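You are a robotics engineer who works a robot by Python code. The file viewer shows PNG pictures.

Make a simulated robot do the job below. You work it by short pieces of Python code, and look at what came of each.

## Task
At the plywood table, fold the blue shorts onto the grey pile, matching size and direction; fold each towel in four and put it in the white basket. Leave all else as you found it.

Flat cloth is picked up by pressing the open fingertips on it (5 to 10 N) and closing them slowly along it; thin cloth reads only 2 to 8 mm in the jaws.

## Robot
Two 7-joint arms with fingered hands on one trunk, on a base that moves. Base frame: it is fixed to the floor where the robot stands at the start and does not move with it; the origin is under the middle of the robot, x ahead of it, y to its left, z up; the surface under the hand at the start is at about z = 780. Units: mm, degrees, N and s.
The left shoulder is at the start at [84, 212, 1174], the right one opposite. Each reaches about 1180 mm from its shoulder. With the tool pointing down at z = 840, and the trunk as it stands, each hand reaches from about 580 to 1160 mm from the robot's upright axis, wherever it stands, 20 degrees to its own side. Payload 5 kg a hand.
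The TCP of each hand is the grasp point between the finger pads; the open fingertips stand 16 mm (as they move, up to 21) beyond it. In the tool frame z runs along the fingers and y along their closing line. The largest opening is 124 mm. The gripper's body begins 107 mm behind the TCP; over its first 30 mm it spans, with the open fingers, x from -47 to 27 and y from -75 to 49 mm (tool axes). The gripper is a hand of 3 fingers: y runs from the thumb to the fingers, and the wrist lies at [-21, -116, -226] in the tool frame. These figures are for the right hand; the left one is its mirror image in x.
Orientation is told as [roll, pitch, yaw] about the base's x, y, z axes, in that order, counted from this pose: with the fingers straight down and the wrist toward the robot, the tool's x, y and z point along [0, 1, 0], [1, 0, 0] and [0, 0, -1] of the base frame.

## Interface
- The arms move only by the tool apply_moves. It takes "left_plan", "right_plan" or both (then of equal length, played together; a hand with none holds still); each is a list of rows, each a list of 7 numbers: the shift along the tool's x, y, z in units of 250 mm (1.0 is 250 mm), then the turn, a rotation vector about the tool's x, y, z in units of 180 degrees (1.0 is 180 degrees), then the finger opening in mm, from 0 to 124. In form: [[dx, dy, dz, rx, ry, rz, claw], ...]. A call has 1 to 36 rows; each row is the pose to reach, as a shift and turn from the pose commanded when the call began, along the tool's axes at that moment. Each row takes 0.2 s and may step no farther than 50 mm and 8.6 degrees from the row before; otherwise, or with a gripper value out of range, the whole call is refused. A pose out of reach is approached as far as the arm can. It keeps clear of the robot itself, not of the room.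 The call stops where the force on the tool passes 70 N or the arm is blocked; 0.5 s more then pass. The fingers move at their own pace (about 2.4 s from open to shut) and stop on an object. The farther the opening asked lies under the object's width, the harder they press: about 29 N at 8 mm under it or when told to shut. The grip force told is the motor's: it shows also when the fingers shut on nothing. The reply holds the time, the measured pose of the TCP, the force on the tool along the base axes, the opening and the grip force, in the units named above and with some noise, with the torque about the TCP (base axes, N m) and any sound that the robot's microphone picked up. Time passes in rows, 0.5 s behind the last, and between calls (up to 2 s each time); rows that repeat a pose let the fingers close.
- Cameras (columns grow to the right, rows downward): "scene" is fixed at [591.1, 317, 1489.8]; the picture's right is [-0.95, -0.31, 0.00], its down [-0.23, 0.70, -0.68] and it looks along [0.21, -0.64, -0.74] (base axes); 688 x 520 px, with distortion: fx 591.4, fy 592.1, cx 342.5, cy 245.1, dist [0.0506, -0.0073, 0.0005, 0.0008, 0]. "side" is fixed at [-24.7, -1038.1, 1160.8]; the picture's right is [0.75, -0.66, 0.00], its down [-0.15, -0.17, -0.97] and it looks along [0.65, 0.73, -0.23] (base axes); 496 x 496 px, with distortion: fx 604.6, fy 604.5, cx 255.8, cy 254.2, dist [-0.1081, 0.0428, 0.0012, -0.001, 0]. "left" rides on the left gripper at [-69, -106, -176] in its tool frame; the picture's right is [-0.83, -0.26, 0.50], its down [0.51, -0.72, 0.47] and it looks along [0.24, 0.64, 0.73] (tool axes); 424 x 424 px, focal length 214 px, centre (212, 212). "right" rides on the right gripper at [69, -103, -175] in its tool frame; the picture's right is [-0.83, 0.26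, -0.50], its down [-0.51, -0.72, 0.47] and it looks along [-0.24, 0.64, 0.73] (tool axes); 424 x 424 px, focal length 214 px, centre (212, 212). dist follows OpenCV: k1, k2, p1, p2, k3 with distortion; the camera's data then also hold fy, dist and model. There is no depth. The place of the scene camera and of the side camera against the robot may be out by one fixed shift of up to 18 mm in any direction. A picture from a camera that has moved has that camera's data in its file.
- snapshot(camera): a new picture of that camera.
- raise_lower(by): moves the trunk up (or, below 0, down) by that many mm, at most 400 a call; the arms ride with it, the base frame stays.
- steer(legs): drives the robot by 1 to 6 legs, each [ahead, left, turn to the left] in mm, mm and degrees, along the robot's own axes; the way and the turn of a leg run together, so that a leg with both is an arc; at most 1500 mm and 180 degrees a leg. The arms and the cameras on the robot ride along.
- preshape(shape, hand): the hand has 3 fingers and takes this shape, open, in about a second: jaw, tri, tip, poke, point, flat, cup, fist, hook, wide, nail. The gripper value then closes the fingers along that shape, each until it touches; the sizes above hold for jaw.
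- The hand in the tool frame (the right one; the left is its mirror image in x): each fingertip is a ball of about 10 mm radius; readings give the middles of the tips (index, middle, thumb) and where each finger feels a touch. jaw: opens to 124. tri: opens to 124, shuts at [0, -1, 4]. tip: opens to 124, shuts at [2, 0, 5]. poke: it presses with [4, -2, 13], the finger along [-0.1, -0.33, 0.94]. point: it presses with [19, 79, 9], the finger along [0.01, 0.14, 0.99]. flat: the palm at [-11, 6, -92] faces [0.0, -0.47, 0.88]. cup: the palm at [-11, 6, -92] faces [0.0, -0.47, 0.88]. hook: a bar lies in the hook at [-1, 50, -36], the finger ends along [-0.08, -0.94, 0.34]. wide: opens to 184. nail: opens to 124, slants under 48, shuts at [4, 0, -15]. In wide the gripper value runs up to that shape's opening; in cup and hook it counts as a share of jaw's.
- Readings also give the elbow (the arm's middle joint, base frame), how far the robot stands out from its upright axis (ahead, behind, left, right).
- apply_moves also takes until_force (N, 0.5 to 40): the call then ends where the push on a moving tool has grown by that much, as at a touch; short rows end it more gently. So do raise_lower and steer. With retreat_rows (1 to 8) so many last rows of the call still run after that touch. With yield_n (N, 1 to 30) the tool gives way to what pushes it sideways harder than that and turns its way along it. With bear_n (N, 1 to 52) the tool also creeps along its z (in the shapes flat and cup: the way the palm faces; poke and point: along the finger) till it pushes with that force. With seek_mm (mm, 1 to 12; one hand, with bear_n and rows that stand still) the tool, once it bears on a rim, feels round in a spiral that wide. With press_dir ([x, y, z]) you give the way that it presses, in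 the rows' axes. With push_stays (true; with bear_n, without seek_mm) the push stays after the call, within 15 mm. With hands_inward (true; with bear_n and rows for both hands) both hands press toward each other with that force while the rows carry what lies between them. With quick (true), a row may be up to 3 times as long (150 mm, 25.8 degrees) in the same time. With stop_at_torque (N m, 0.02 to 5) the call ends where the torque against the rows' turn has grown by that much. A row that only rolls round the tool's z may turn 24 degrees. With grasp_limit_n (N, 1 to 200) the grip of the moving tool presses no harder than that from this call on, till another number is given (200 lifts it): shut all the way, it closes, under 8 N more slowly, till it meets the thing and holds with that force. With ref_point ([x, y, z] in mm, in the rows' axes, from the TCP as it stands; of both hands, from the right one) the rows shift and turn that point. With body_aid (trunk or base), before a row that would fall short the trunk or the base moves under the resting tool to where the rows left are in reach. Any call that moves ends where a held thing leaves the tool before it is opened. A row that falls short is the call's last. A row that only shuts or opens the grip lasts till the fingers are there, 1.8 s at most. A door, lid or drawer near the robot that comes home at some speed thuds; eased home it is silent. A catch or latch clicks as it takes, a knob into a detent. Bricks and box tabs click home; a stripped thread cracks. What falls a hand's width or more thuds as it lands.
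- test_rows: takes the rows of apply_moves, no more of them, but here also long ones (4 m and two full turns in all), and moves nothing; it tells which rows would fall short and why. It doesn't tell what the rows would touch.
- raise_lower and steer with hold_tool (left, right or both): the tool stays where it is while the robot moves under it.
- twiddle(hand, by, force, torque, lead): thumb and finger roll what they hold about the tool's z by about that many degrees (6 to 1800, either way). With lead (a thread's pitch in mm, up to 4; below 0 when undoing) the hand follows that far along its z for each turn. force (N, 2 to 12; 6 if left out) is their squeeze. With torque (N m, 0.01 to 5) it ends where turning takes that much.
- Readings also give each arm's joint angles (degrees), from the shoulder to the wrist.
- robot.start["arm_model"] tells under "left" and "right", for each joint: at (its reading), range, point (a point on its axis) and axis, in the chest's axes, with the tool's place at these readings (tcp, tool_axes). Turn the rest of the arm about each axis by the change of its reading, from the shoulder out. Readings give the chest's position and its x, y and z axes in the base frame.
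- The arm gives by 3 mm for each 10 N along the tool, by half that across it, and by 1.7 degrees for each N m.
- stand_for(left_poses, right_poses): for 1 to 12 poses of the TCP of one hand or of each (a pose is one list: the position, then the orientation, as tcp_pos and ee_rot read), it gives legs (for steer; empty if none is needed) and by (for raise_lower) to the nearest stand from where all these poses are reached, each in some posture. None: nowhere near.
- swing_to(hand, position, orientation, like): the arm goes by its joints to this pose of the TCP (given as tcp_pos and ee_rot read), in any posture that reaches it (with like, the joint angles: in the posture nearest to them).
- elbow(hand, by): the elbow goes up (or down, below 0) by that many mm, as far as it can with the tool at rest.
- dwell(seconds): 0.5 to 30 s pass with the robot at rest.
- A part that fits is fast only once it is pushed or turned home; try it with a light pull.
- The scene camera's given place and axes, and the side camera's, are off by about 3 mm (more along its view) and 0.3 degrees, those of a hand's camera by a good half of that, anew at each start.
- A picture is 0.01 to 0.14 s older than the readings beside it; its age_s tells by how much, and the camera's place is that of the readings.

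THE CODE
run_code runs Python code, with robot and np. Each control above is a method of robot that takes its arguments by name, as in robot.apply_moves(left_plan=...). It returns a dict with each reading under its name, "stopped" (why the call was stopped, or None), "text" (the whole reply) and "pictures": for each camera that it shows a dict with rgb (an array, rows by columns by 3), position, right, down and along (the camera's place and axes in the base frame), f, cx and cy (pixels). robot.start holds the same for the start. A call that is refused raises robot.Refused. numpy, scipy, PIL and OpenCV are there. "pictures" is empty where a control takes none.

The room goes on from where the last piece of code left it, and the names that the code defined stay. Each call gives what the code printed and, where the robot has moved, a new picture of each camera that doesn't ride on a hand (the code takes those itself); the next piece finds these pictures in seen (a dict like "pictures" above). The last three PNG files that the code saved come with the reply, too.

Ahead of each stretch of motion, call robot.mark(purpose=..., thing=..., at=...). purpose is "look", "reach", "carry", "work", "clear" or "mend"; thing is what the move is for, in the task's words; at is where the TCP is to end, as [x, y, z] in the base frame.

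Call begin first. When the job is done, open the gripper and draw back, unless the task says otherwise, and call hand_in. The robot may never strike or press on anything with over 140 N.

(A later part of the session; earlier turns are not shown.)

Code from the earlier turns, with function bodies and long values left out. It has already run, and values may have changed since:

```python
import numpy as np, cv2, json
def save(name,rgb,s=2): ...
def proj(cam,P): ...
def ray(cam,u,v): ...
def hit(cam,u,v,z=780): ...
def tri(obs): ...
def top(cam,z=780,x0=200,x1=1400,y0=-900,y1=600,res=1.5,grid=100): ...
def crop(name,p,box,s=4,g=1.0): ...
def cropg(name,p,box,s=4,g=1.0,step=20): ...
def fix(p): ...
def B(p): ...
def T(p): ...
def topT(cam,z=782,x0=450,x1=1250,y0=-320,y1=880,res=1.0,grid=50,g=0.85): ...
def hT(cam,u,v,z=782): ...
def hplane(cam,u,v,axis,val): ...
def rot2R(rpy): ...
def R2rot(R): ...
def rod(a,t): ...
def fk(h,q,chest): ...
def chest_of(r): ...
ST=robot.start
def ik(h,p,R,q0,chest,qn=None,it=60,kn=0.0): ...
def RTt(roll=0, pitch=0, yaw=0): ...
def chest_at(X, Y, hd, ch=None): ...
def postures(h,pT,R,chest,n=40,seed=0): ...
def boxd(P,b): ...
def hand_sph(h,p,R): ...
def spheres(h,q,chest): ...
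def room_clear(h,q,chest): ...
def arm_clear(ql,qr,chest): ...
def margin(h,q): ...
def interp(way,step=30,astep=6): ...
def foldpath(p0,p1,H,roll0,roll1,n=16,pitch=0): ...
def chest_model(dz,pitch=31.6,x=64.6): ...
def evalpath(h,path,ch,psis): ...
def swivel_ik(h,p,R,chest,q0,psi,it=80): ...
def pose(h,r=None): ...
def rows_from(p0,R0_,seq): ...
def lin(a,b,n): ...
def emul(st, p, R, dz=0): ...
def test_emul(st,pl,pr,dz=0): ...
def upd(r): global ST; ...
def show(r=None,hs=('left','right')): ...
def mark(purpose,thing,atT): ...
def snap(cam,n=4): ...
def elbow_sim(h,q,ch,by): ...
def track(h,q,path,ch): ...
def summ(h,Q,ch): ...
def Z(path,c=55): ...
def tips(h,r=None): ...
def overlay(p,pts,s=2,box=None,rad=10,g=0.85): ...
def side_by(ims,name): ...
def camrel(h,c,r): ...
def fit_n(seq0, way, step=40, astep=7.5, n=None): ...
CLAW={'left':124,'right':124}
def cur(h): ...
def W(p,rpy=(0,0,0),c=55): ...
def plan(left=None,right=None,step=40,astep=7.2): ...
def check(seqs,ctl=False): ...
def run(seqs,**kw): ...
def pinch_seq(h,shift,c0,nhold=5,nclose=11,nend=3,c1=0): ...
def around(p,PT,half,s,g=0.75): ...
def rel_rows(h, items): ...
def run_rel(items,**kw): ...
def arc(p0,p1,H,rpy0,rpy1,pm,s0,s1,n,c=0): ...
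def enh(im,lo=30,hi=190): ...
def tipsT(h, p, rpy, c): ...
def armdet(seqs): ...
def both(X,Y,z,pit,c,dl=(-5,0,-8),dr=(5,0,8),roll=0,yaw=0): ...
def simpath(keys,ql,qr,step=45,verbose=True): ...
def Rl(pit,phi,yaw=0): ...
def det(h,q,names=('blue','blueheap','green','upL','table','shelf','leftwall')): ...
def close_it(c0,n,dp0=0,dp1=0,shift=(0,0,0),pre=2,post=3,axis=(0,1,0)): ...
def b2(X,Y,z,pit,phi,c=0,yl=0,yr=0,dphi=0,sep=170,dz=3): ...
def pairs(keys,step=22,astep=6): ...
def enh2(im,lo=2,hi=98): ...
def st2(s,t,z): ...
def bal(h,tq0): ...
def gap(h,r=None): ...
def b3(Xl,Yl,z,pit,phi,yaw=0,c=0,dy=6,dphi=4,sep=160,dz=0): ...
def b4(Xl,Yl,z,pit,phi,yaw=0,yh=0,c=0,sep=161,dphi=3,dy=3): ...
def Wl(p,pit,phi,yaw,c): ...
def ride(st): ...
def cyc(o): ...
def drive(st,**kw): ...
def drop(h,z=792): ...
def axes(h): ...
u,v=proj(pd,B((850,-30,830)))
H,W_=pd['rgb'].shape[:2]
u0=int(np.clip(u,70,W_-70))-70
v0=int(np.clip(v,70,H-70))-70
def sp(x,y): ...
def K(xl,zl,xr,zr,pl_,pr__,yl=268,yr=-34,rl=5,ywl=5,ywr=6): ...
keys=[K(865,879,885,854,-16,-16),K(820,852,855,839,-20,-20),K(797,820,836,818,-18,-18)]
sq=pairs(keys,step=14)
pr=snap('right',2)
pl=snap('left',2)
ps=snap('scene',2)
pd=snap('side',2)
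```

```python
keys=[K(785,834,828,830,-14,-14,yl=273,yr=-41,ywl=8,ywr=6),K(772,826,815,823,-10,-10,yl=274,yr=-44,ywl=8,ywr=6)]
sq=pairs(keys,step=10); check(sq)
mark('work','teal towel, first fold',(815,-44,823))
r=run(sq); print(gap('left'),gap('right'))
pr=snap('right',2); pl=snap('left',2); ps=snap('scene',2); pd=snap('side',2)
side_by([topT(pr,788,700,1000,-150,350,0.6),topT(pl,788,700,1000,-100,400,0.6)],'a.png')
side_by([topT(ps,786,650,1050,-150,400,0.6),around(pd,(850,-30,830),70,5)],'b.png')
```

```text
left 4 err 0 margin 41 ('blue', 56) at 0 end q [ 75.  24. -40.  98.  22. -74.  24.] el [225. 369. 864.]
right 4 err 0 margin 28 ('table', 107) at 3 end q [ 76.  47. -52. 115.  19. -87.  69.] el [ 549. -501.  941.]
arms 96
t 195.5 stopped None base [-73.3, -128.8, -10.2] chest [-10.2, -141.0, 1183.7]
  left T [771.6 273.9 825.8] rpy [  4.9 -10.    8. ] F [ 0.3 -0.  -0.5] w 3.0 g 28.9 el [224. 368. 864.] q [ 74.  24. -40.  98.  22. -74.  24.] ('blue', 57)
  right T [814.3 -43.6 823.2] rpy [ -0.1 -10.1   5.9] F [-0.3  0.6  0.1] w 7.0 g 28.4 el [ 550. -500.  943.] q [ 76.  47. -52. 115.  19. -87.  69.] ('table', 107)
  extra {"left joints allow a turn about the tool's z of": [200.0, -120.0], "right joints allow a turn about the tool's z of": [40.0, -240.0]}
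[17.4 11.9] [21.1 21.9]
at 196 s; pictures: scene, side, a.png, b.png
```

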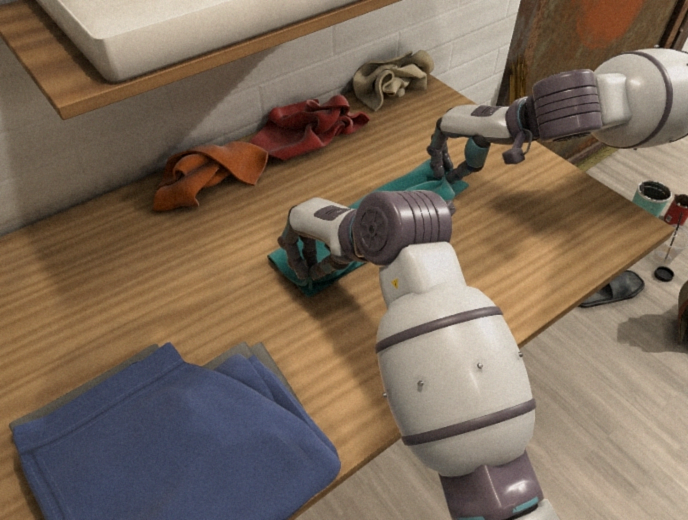

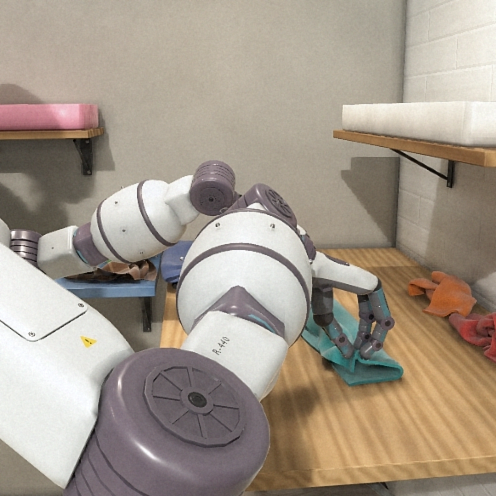

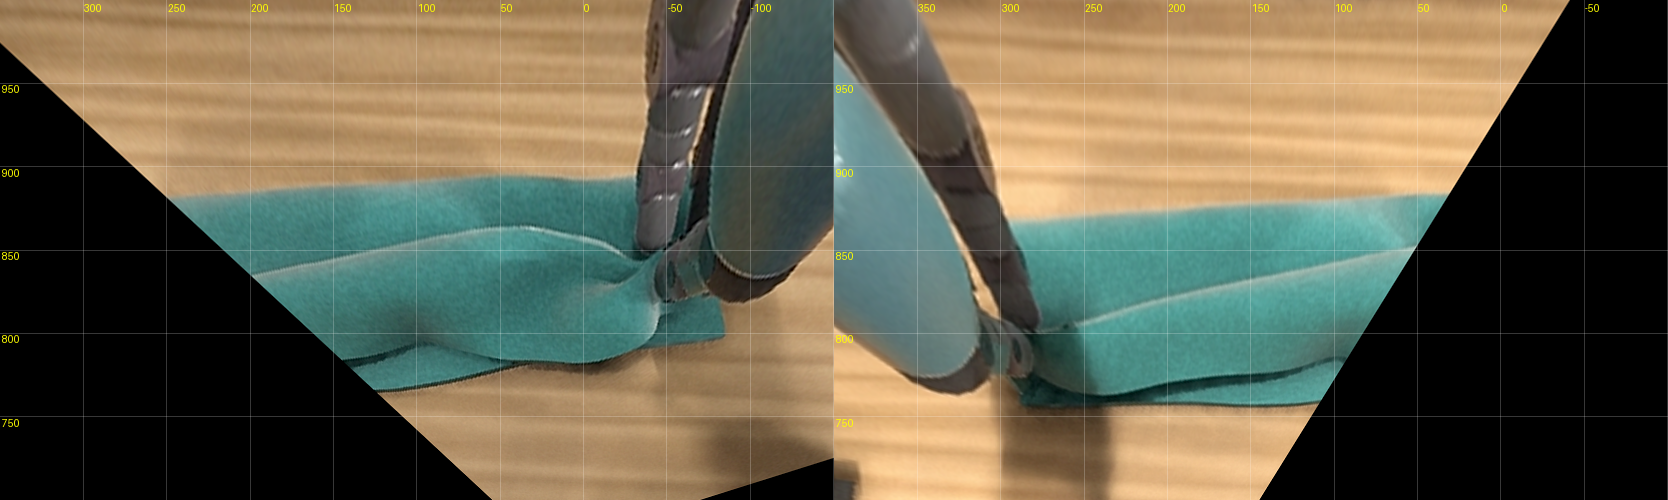

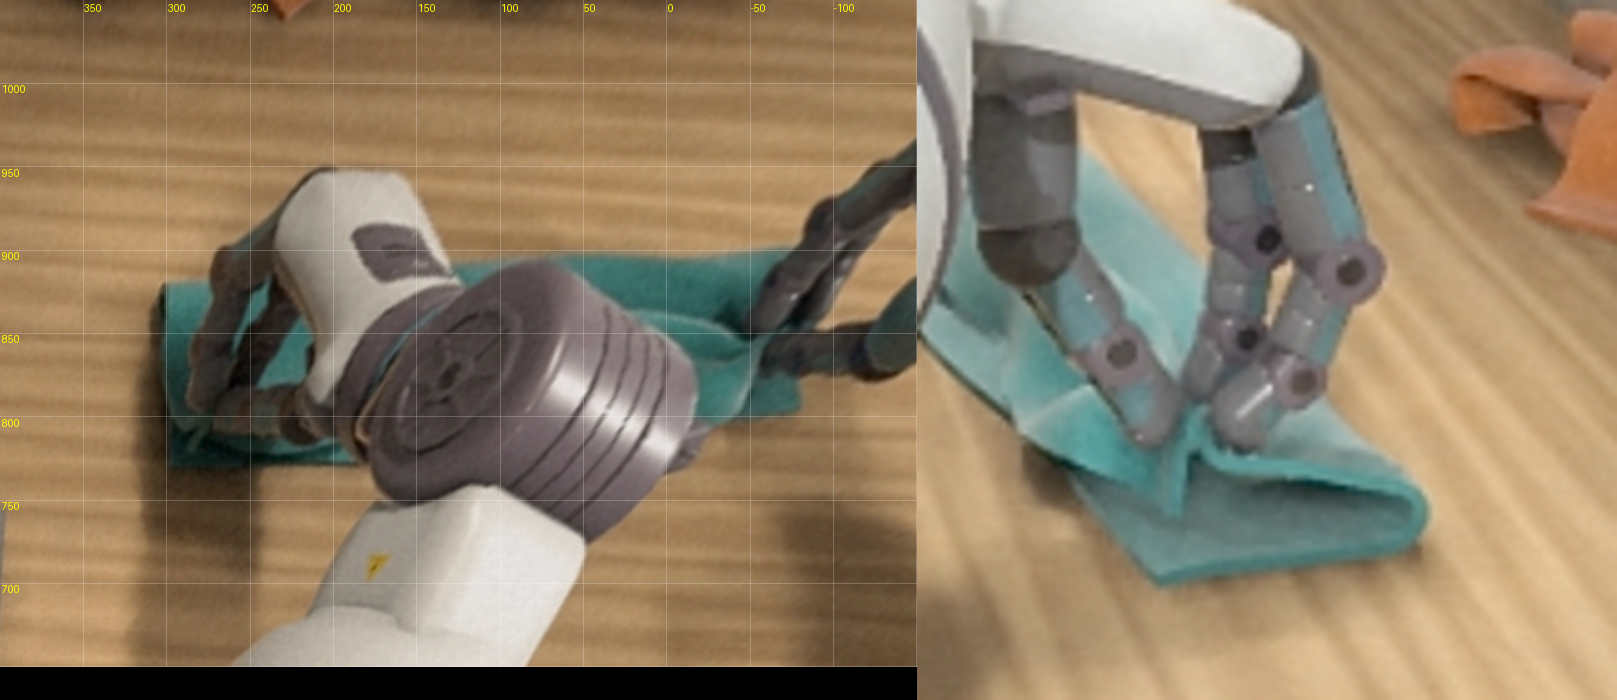

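```python
def K2(xl,zl,xr,zr,c,pit=-5,yl=274,yr=-44): return (W((xl,yl,zl),(5,pit,8),c),W((xr,yr,zr),(0,pit,6),c))
a=[cur('left'),cur('right')]
keys=[K2(772,813,816,811,0,-7),K2(781,808,828,807,0),K2(783,808,831,807,20),K2(783,809,831,808,50),K2(783,830,831,830,60),K2(780,880,828,880,65,-10)]
ns=[2,2,3,4,2,2]; sq={'left':[],'right':[]}; prev=a
for k,n in zip(keys,ns):
    sq['left']+=lin(prev[0],k[0],n); sq['right']+=lin(prev[1],k[1],n); prev=k
check(sq)
mark('clear','teal towel',(828,-44,880))
r=run(sq)
pr=snap('right',2); pl=snap('left',2); ps=snap('scene',2); pd=snap('side',2)
side_by([topT(pr,788,700,1000,-150,350,0.6),topT(pl,788,700,1000,-100,400,0.6)],'a.png')
side_by([topT(ps,786,650,1050,-150,400,0.6),around(pd,(850,-30,830),70,5)],'b.png')
```

```text
left 15 err 0 margin 36 ('blue', 59) at 0 end q [ 79.  23. -39.  98.  24. -79.  24.] el [248. 372. 887.]
right 15 err 0 margin 25 ('table', 89) at 3 end q [ 81.  47. -50. 115.  24. -90.  66.] el [ 566. -494.  965.]
arms 103
t 200.6 stopped None base [-73.3, -128.8, -10.2] chest [-10.1, -140.9, 1184.0]
  left T [779.8 273.8 880.2] rpy [ 5.1 -9.7  8. ] F [ 0.   0.  -0.5] w 62.5 g 0.0 el [249. 373. 889.] q [ 79.  23. -39.  98.  24. -79.  24.] ('blueheap', 69)
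  right T [827.7 -44.6 879.9] rpy [ 0.1 -9.8  5.9] F [0.1 0.4 0.3] w 63.3 g 0.0 el [ 565. -494.  964.] q [ 81.  47. -50. 115.  24. -90.  66.] ('shelf', 121)
  extra {"left joints allow a turn about the tool's z of": [200.0, -110.0], "right joints allow a turn about the tool's z of": [90.0, -240.0]}
at 201 s; pictures: scene, side, a.png, b.png
```

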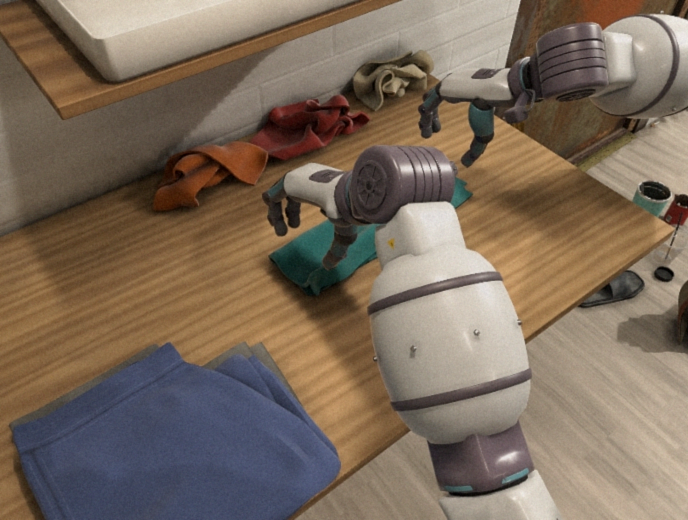

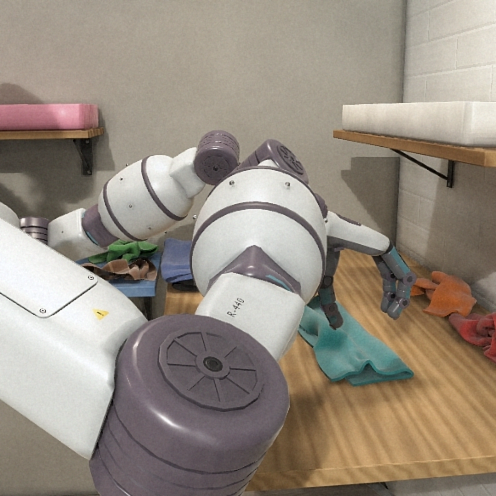

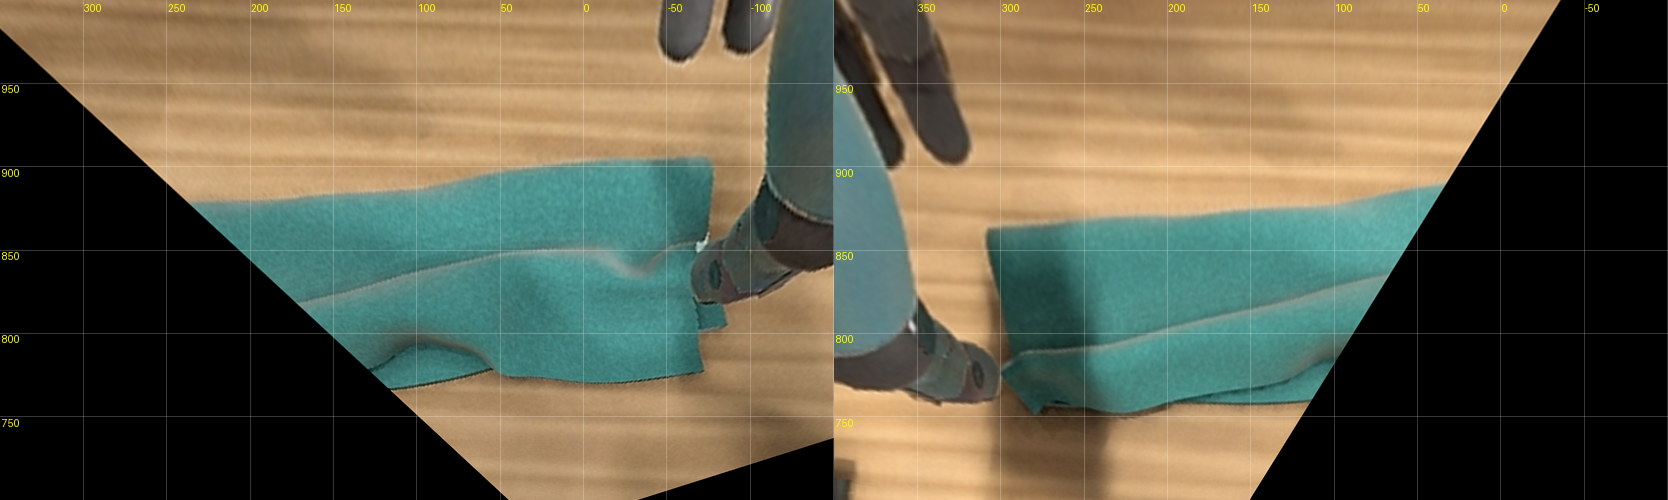

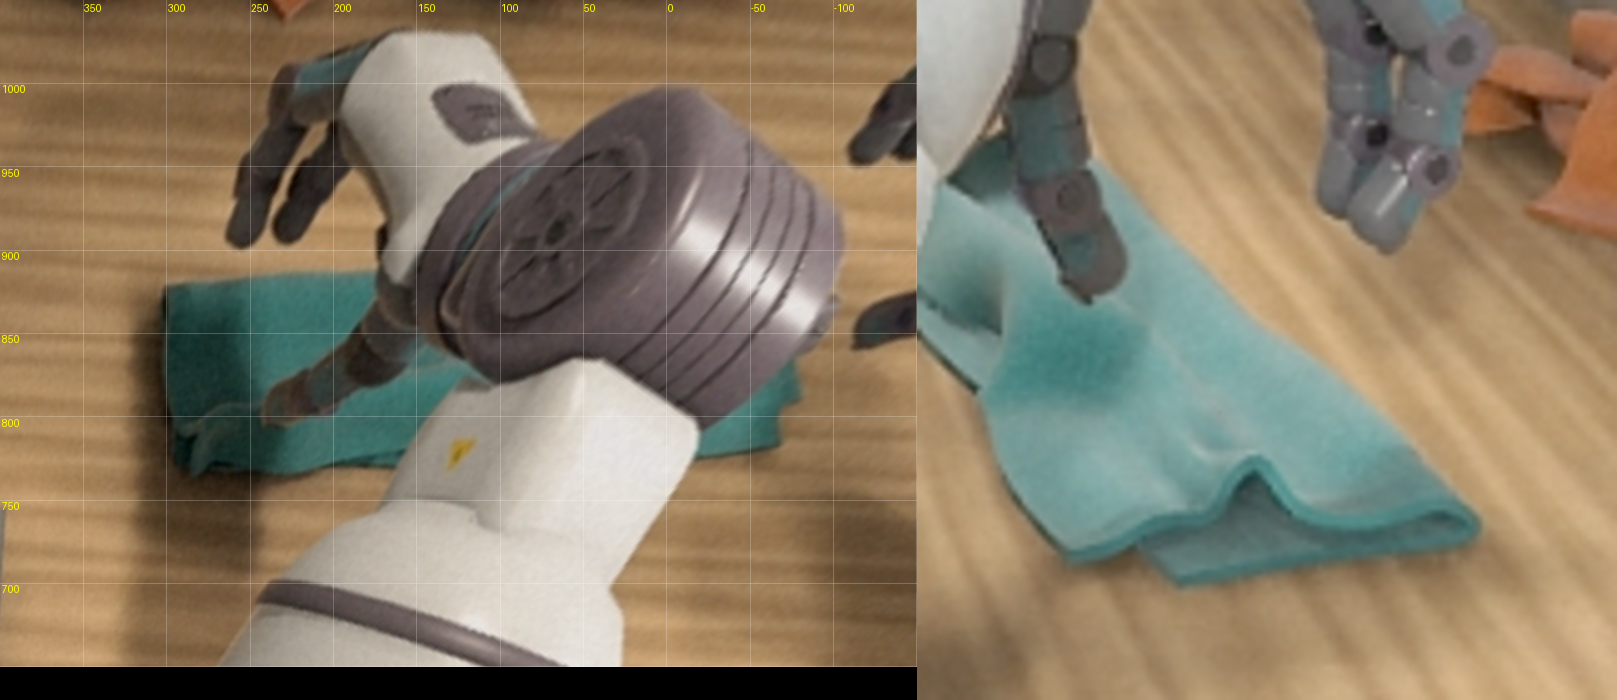

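```python
keys=[(W((772,222,835),(2,-3,4),8),W((803,8,835),(0,-3,8),8)),(W((771,218,809),(0,0,3),2),W((802,10,809),(0,0,8),2))]
sq=pairs(keys,step=20); check(sq)
mark('work','teal towel, smooth the fold',(802,10,805))
r=run(sq)
pr=snap('right',2); pl=snap('left',2)
side_by([topT(pr,788,700,1000,-150,350,0.6),topT(pl,788,700,1000,-100,400,0.6)],'a.png')
```

```text
left 7 err 0 margin 34 ('blue', 71) at 0 end q [ 77.  19. -41.  93.  32. -80.  21.] el [258. 347. 872.]
right 7 err 0 margin 23 ('table', 89) at 6 end q [ 80.  40. -52. 108.  28. -91.  65.] el [ 569. -441.  934.]
arms 20
t 202.5 stopped None base [-73.3, -128.8, -10.2] chest [-9.9, -141.2, 1183.8]
  left T [771.9 217.1 808.5] rpy [-0.1 -0.2  3. ] F [-0.1 -0.3 -0.3] w 0.0 g 0.1 el [259. 345. 870.] q [ 77.  19. -40.  93.  31. -80.  20.] ('blue', 79)
  right T [802.8   9.5 808.6] rpy [-0.1 -0.4  8.1] F [-0.4 -0.   0.4] w 0.0 g 0.0 el [ 569. -442.  933.] q [ 80.  40. -52. 108.  27. -91.  65.] ('table', 88)
  extra {"left joints allow a turn about the tool's z of": [180.0, -70.0], "right joints allow a turn about the tool's z of": [100.0, -230.0]}
at 203 s; pictures: scene, side, a.png
```

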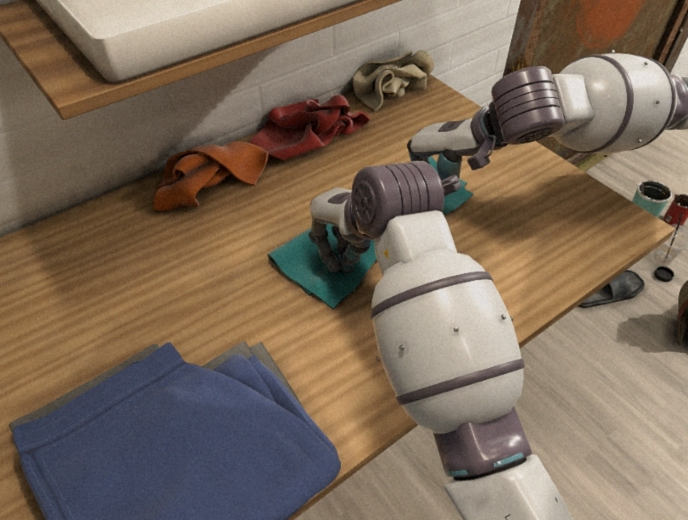

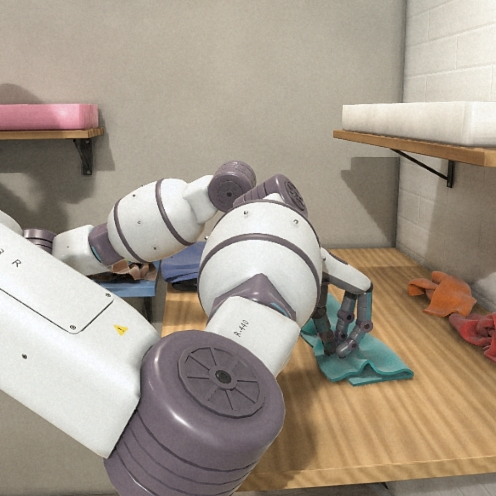

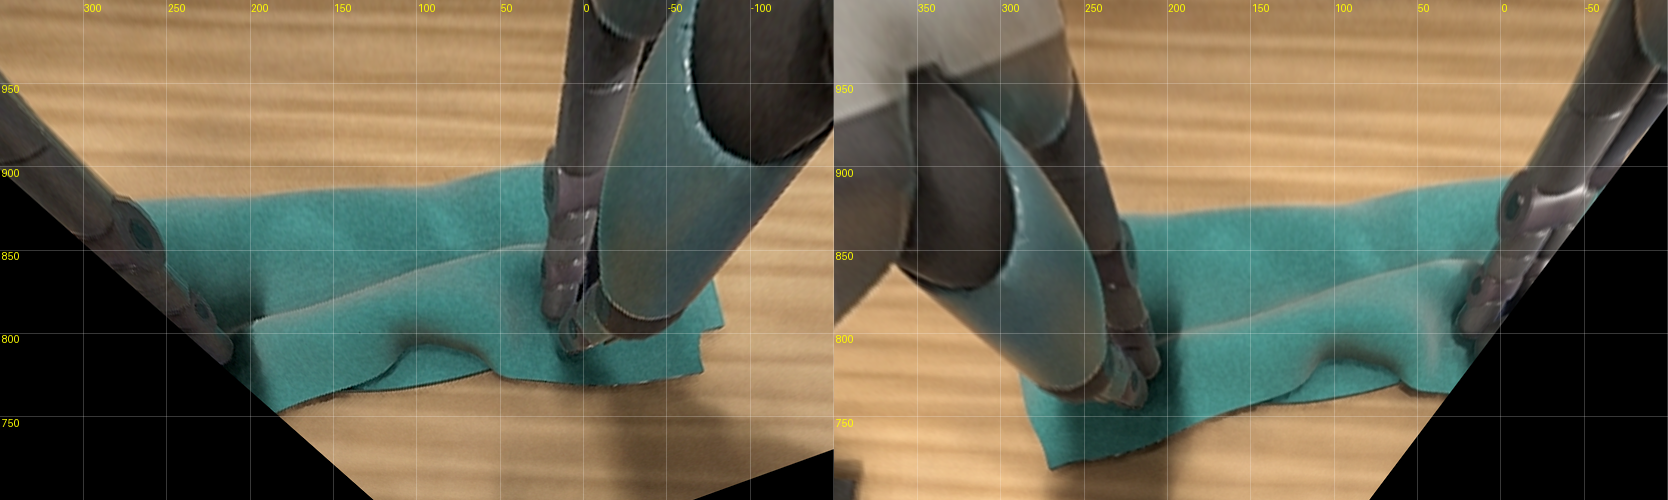

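```python
def spread(h,c0,c1,n,pre=2,post=1):
    y=axes(h)[1]
    it=[([0,0,0],[0,0,0],c0)]*pre+[(y*(c1-c0)/2*f,[0,0,0],c0+(c1-c0)*f) for f in np.linspace(0,1,n+1)[1:]]
    return it+[it[-1]]*post
mark('work','teal towel, smooth the fold',(850,16,803))
r=run_rel({'left':spread('left',2,92,10),'right':spread('right',2,92,10)},bear_n=3)
pr=snap('right',2); pl=snap('left',2); pd=snap('side',2)
side_by([topT(pr,788,700,1000,-150,350,0.6),topT(pl,788,700,1000,-100,400,0.6)],'a.png')
around(pd,(850,-30,830),70,6).save('b.png')
```

```text
t 206.0 stopped None base [-73.3, -128.8, -10.2] chest [-10.3, -140.8, 1183.8]
  left T [816.5 219.6 797.9] rpy [-0.  -0.4  3. ] F [-0.7 -0.6  1.3] w 62.5 g 0.1 el [289. 327. 882.] q [ 80.  16. -41.  84.  31. -76.  18.] ('table', 79)
  right T [847.5  16.1 802. ] rpy [-0.2 -0.4  8.1] F [-0.8  0.3  1.6] w 70.3 g 0.2 el [ 576. -424.  935.] q [ 81.  38. -52. 100.  27. -87.  61.] ('table', 82)
  extra {"left joints allow a turn about the tool's z of": [110.0, -60.0], "right joints allow a turn about the tool's z of": [110.0, -220.0]}
   tq [ 10.2 -11.1   5. ] tips [[-8.3, 48.1, 3.0], [14.8, 48.0, 3.8], [0.8, -39.1, 4.6]]
   tq [-9.3 -7.7 -5. ] tips [[7.9, 52.4, 4.2], [-15.1, 51.9, 3.8], [-0.2, -43.1, 4.5]]
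at 207 s; pictures: scene, side, a.png, b.png
```

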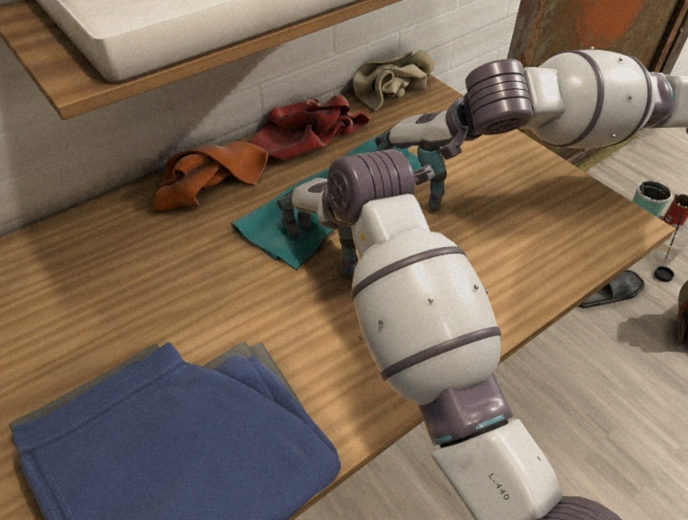

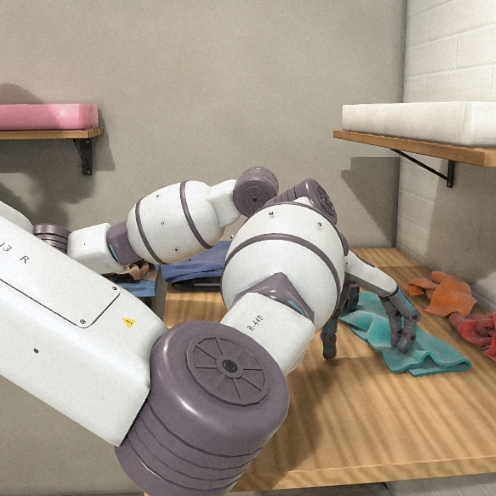

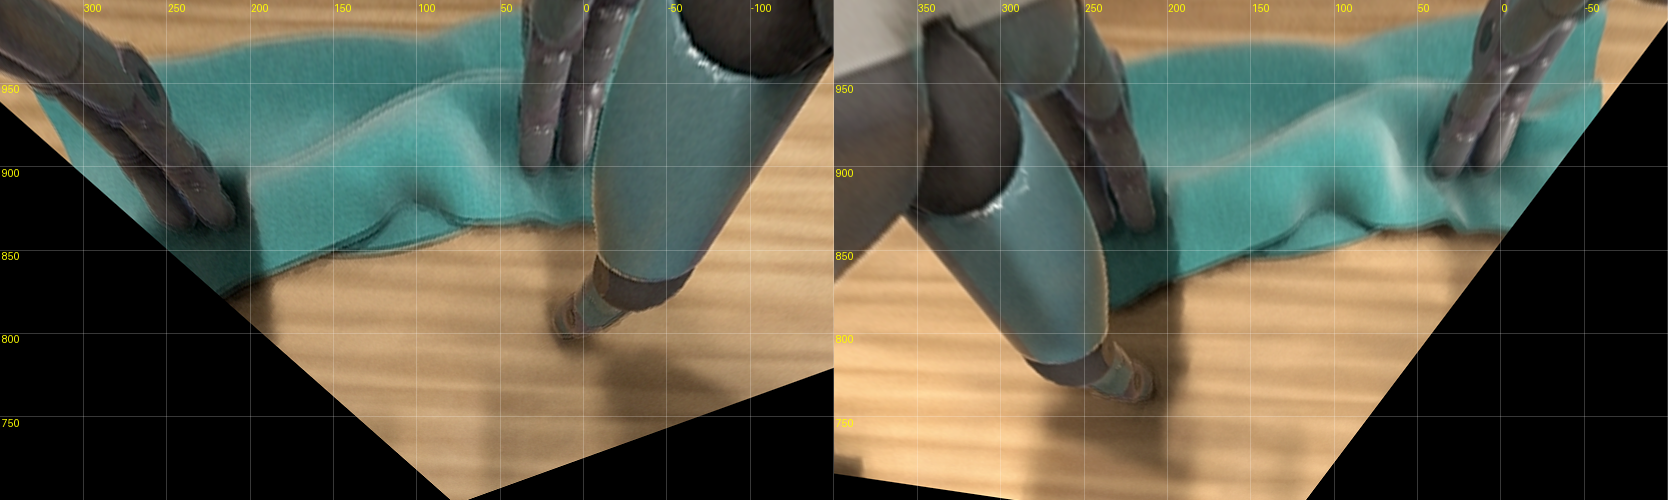

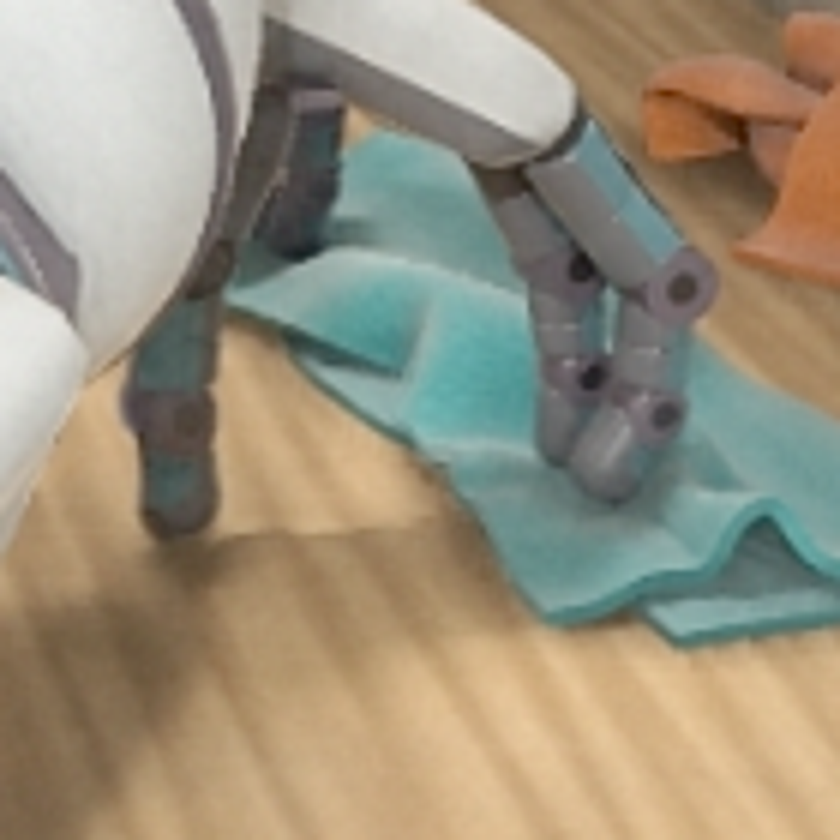

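```python
print(ST['t'],T(pose('left')[0]),T(pose('right')[0]),CLAW)
ch=chest_of(ST); ql,qr=ST['left_joint angles'],ST['right_joint angles']
c=(cur('left'),cur('right'))
keys=[c,(W((727,215,800),(0,0,3),70),W((757,5,803),(0,0,8),70)),(W((735,290,860),(5,-5,0),70),W((775,40,860),(0,0,45),75)),(W((760,400,900),(12,-15,-5),70),W((805,108,835),(0,0,95),75)),(W((760,400,900),(12,-15,-5),70),W((805,108,802),(0,0,95),75))]
QL,QR=simpath(keys,ql,qr,step=20)
```

```text
206.0 [816.5 219.6 797.9] [847.5  16.1 802. ] {'left': np.float64(92.0), 'right': np.float64(92.0)}
 L 0 margin 33 ('blueheap', 32) at 13 end q [ 78.  33. -33.  96.  38. -65.   2.] el [185. 433. 909.]
 R 0 margin 21 ('shelf', 21) at 13 end q [ 89.  34. -56.  82.  82. -69. -35.] el [ 605. -379.  970.]
 arms 17 keys [0, 4, 8, 13, 15]
    [816. 220. 798.] [288. 327. 882.] ('table', 78) [ 575. -424.  935.] ('table', 82) [ 81.  38. -52. 101.  27. -87.  61.]
    [727. 215. 800.] [222. 357. 853.] ('blue', 59) [ 557. -453.  921.] ('table', 83) [ 77.  41. -52. 114.  26. -94.  68.]
    [735. 290. 860.] [214. 397. 885.] ('blueheap', 47) [ 580. -465.  970.] ('shelf', 134) [ 84.  44. -52. 109.  48. -75.  32.]
    [760. 400. 900.] [185. 433. 909.] ('blueheap', 32) [ 611. -379.  984.] ('shelf', 21) [ 91.  35. -55.  84.  83. -71. -33.]
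    [760. 400. 900.] [185. 433. 909.] ('blueheap', 32) [ 605. -379.  970.] ('shelf', 44) [ 89.  34. -56.  82.  82. -69. -35.]
at 207 s; pictures: none, as the robot has not moved
```

```python
it=lambda: [([-115*f,0,0],[0,0,0],92) for f in np.linspace(0,1,8)[1:]]
mark('mend','teal towel, slide back',(732,16,802))
r=run_rel({'left':it(),'right':it()},bear_n=3)
pr=snap('right',2); pl=snap('left',2)
side_by([topT(pr,788,650,950,-150,350,0.6),topT(pl,788,650,950,-100,400,0.6)],'a.png')
```

```text
t 208.5 stopped None base [-73.3, -128.8, -10.2] chest [-10.6, -141.2, 1184.1]
  left T [702.3 219.7 797.6] rpy [-0.1 -0.8  3. ] F [ 0.6 -0.3  2.6] w 92.1 g 0.0 el [198. 364. 843.] q [ 70.  24. -38. 104.  31. -82.  23.] ('blue', 49)
  right T [732.4  16.7 801.1] rpy [-0.2 -0.7  8.1] F [0.2 0.5 2.6] w 91.0 g 0.2 el [ 551. -443.  907.] q [ 75.  39. -52. 116.  23. -97.  69.] ('table', 81)
  extra {"left joints allow a turn about the tool's z of": [200.0, -60.0], "right joints allow a turn about the tool's z of": [90.0, -240.0]}
   tq [  8.3 -22.3   4. ] tips [[-7.6, 55.2, 4.9], [16.2, 55.4, 4.2], [0.2, -56.3, 4.3]]
   tq [-12.1 -15.8  -7. ] tips [[7.7, 56.7, 4.3], [-15.5, 55.7, 5.7], [0.5, -57.0, 4.6]]
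at 208 s; pictures: scene, side, a.png
```

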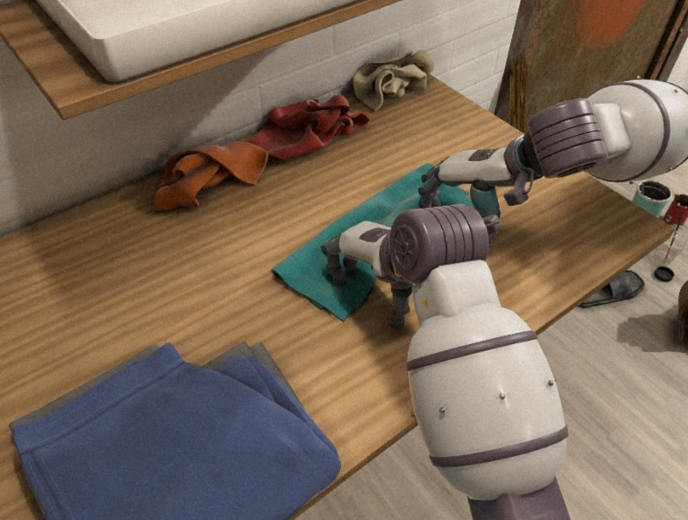

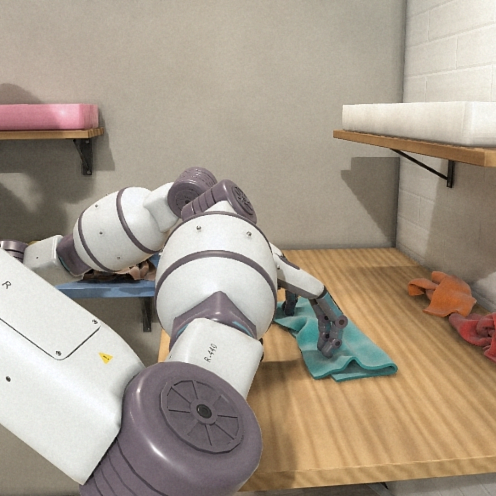

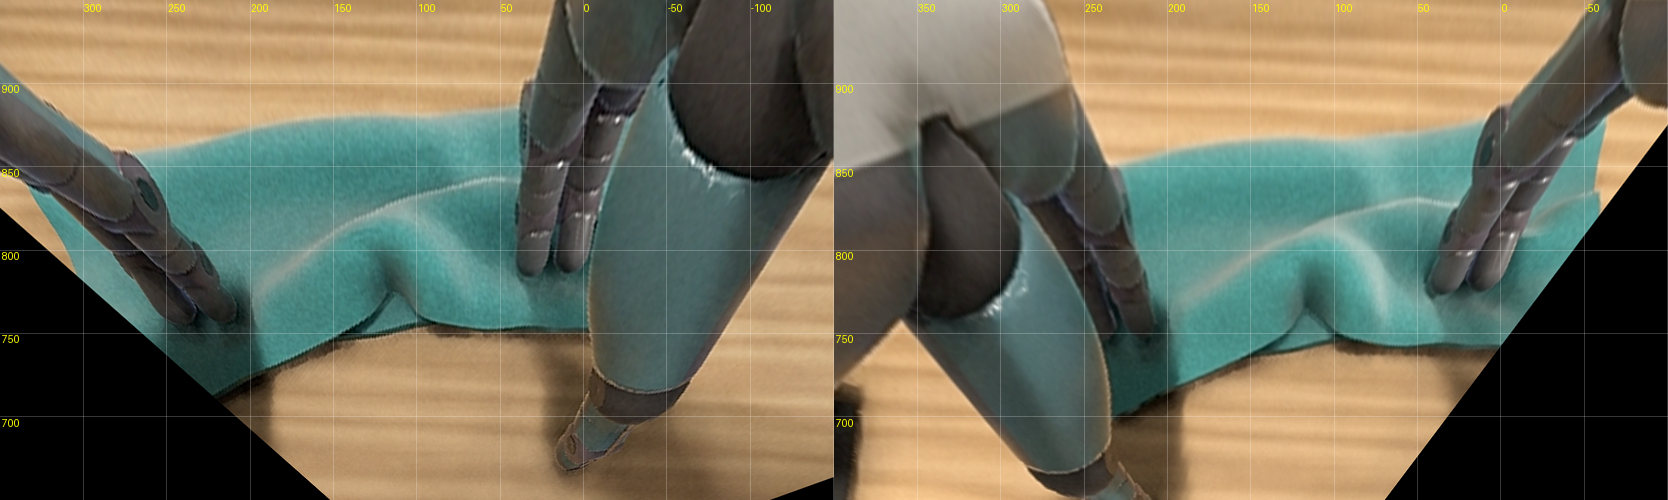

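```python
keys=[(W((703,226,835),(0,-2,3),85),W((735,20,835),(0,0,14),88)),
      (W((740,310,885),(8,-10,0),70),W((765,60,862),(0,0,55),80)),
      (W((775,400,905),(14,-18,-5),60),W((795,110,850),(0,0,100),75))]
sq=pairs(keys,step=24,astep=7); print(len(sq['left'])); check(sq)
```

```text
15
left 15 err 0 margin 31 ('blueheap', 33) at 14 end q [ 77.  32. -34.  95.  34. -62.   3.] el [190. 427. 906.]
right 15 err 0 margin 19 ('shelf', 14) at 14 end q [ 91.  33. -53.  84.  84. -74. -37.] el [ 611. -371.  982.]
arms 24
at 208 s; pictures: none, as the robot has not moved
```

```python
keys[-1]=(keys[-1][0],W((788,110,836),(0,0,100),75))
sq=pairs(keys,step=24,astep=7); check(sq)
mark('reach','teal towel, middle',(788,110,836))
r=run(sq)
pr=snap('right',3); pl=snap('left',3); ps=snap('scene',3); pd=snap('side',2)
side_by([topT(pr,788,650,950,-150,350,0.6),topT(pl,788,650,950,-150,350,0.6)],'a.png')
side_by([topT(ps,786,650,950,-150,350,0.6),around(pd,(820,30,830),80,4)],'b.png')
```

```text
left 15 err 0 margin 31 ('blueheap', 33) at 14 end q [ 77.  32. -34.  95.  34. -62.   3.] el [190. 427. 906.]
right 15 err 0 margin 19 ('shelf', 27) at 14 end q [ 90.  34. -53.  84.  84. -73. -37.] el [ 608. -375.  976.]
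arms 24
t 212.0 stopped None base [-73.3, -128.7, -10.2] chest [-9.7, -141.0, 1184.4]
  left T [775.9 400.5 903. ] rpy [ 13.8 -17.5  -5. ] F [ 0.2 -0.2 -0.8] w 60.3 g 0.1 el [192. 425. 904.] q [ 77.  32. -33.  95.  34. -63.   2.] ('blueheap', 34)
  right T [788.5 110.1 834.3] rpy [  0.6  -0.1 100.2] F [0.1 0.3 0.5] w 75.5 g 0.2 el [ 607. -371.  970.] q [ 89.  33. -52.  84.  84. -74. -38.] ('shelf', 26)
  extra {"left joints allow a turn about the tool's z of": [180.0, -170.0], "right joints allow a turn about the tool's z of": [200.0, -140.0]}
at 212 s; pictures: scene, side, a.png, b.png
```

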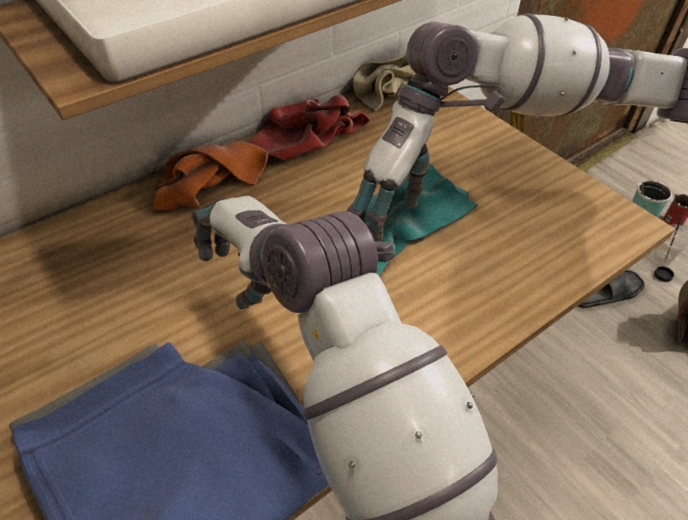

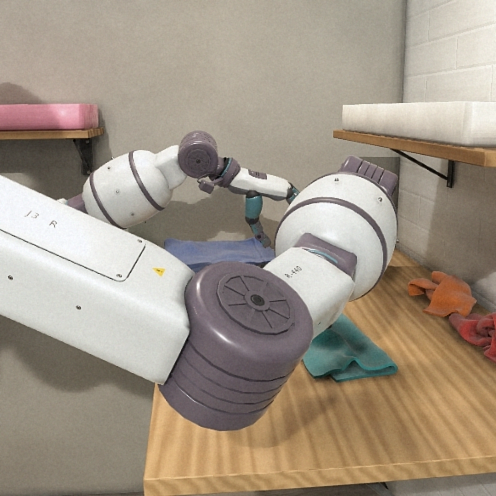

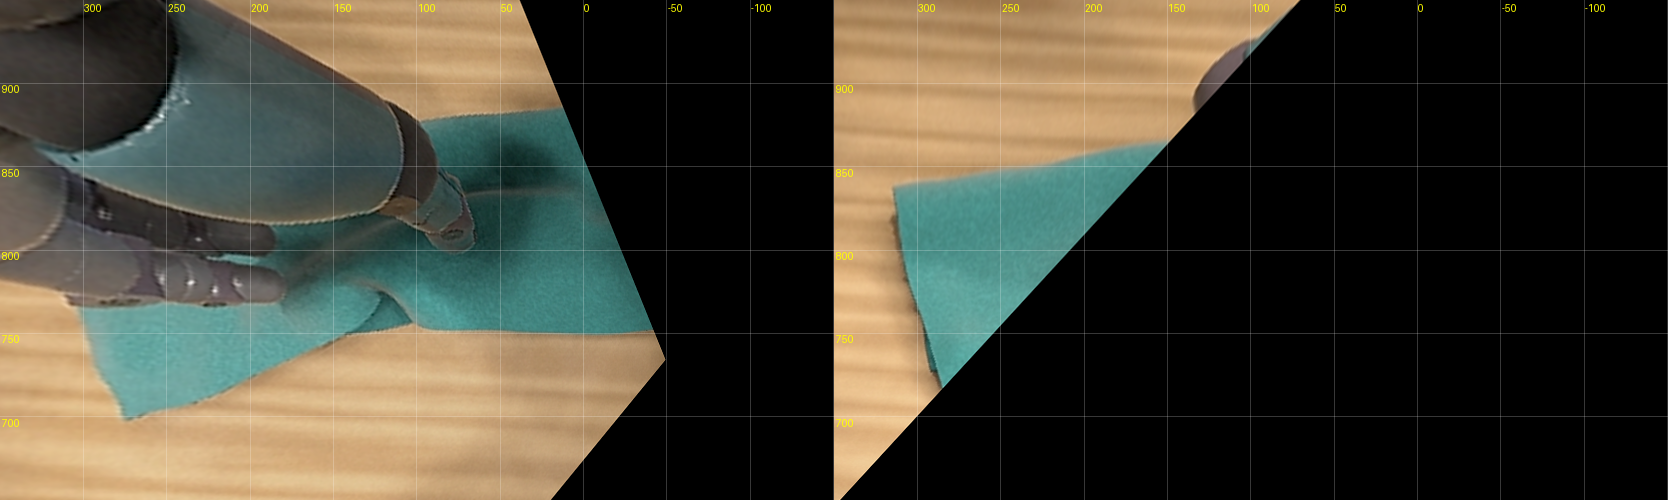

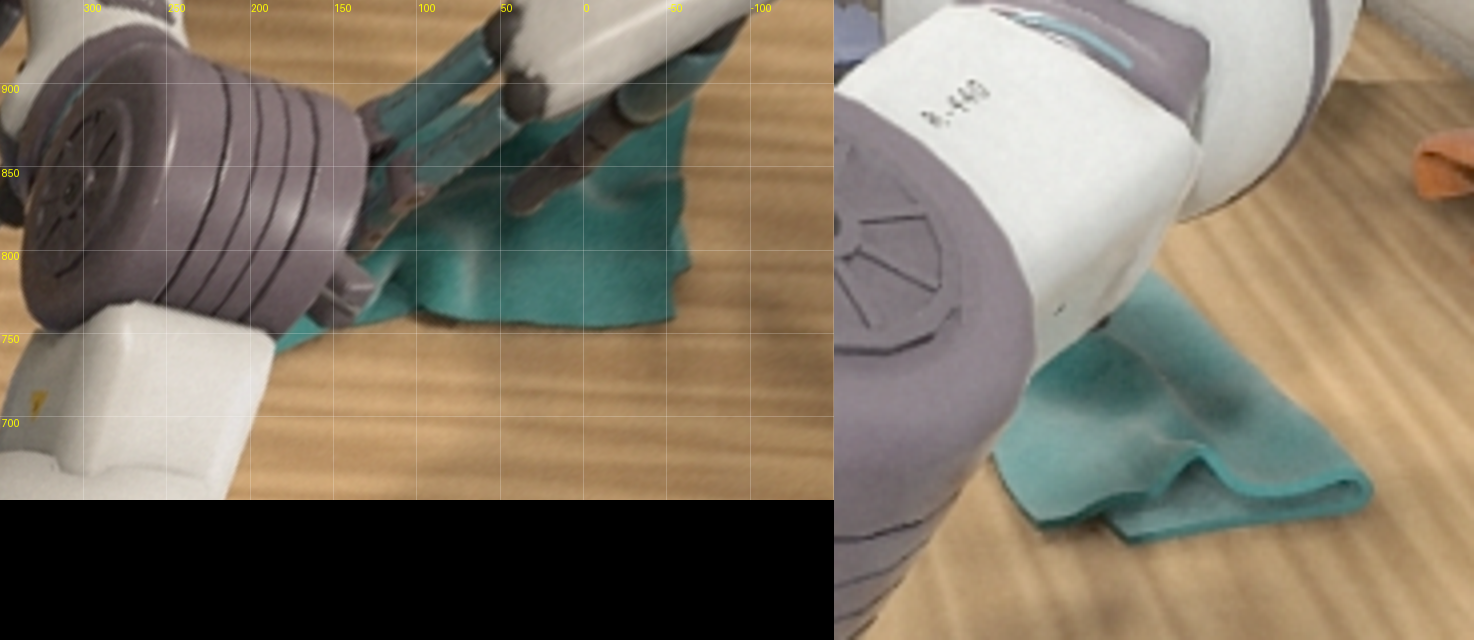

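```python
sq={'right':lin(cur('right'),W((800,120,810),(0,0,98),75),3)}
mark('reach','teal towel, middle',(800,120,802))
r=run(sq); tq0=T(ST['right_wrist_torque'])
r=run_rel({'right':[([0,0,0],[0,0,0],75)]*6},bear_n=10); bal('right',tq0)
print(ST['text'])
```

```text
t 213.0 stopped None base [-73.3, -128.8, -10.2] chest [-9.9, -141.2, 1184.4]
  right T [800.  119.6 809.8] rpy [ 0.1  0.  97.9] F [ 0.3 -0.1  0.6] w 75.5 g 0.0 el [ 603. -361.  961.] q [ 88.  32. -52.  81.  81. -72. -38.] ('shelf', 37)
  extra {"right joints allow a turn about the tool's z of": [190.0, -140.0]}
t 214.5 stopped None base [-73.3, -128.8, -10.2] chest [-11.0, -141.3, 1184.4]
  right T [799.8 119.6 801.5] rpy [-0.1 -0.3 97.9] F [-0.1 -1.4  9.7] w 75.1 g 0.1 el [ 601. -362.  957.] q [ 88.  32. -52.  81.  81. -71. -38.] ('shelf', 45)
  extra {'left_mean force': [0.22, -0.33, -1.01], 'right_mean force': [-0.03, -0.36, 4.9], "right joints allow a turn about the tool's z of": [190.0, -140.0]}
   tq [ 8.7 -3.7  2. ] tips [[8.4, 47.4, 4.8], [-15.5, 47.3, 4.6], [-0.8, -49.1, 3.4]]
right centre of pressure along closing line, mm (neg=thumb): 5.6 F 9.7
t: 214.5
left_tcp_pos: [864.2, -117.2, 903.3]
left_ee_rot: [13.9, -17.5, -40.0]
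left_contact_force: [0.2, -0.3, -1.0]
left_mean force: [0.22, -0.33, -1.01]
left_wrist_torque: [-0.04, -0.09, 0.01]
left_grip_width: 60.7
left_grasp_force: 0.0
left_shape: jaw
left_fingertips: [[-7.8, 39.0, 6.0], [15.1, 39.7, 4.8], [-0.3, -40.9, 3.8]]
left_joint angles: [77.2, 31.7, -33.1, 94.9, 34.4, -63.0, 2.4]
left_elbow: [400.7, 238.1, 903.9]
right_tcp_pos: [723.8, -360.8, 801.5]
right_ee_rot: [-0.1, -0.3, 62.9]
right_contact_force: [-0.9, -1.1, 9.7]
right_mean force: [-0.03, -0.36, 4.9]
right_wrist_torque: [0.05, -0.08, 0.02]
right_grip_width: 75.1
right_grasp_force: 0.1
right_shape: jaw
right_fingertips: [[8.4, 47.4, 4.8], [-15.5, 47.3, 4.6], [-0.8, -49.1, 3.4]]
right_joint angles: [87.8, 31.6, -52.5, 81.0, 80.9, -71.3, -38.1]
right_elbow: [285.0, -640.9, 956.8]
right joints allow a turn about the tool's z of: [190.0, -140.0]
trunk travel left (down, up): [-368.0, 196.0]
robot x, y, heading: [-73.3, -128.8, -10.2]
stands out: [990.0, 280.0, 540.0, 540.0]
chest position: [-11.0, -141.3, 1184.4]
chest axes: [[0.8381, -0.1534, -0.5235], [0.1801, 0.9837, 0.0], [0.515, -0.0943, 0.852]]
at 215 s; pictures: scene, side
```

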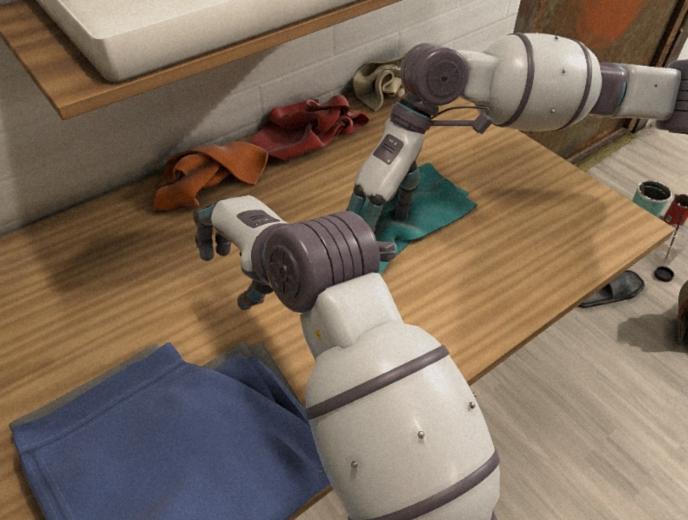

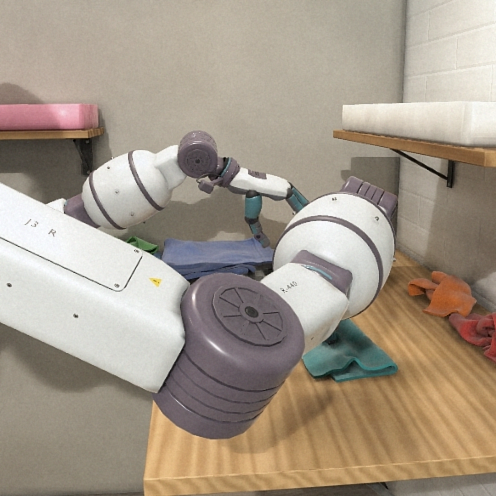

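```python
mark('work','teal towel, second fold',(800,120,802))
r=run_rel({'right':close_it(75,16,0,-0.5,axis=axes('right')[0],pre=1,post=3)},bear_n=11)
print(gap('right'))
pr=snap('right',2); pl=snap('left',2); ps=snap('scene',2)
side_by([cropg(None,pr,(0,0,424,424),2,0.8,0),cropg(None,pl,(0,0,424,424),2,0.8,0)],'a.png')
```

```text
t 221.1 stopped None base [-73.3, -128.8, -10.2] chest [-11.0, -141.1, 1184.4]
  right T [799.8 120.5 801.7] rpy [-0.2 -0.7 98. ] F [ 0.7  1.8 11.6] w 13.7 g 29.7 el [ 600. -362.  956.] q [ 88.  32. -52.  81.  81. -71. -38.] ('shelf', 46)
  extra {'left_mean force': [0.22, -0.39, -0.89], 'right_mean force': [1.48, 1.28, 11.76], "right joints allow a turn about the tool's z of": [190.0, -140.0]}
   tq [8.3 2.1 4. ] tips [[8.8, 15.8, 5.5], [-15.4, 15.9, 3.8], [1.4, -9.7, 0.9]]
[25.5 25.6]
at 221 s; pictures: scene, side, a.png
```

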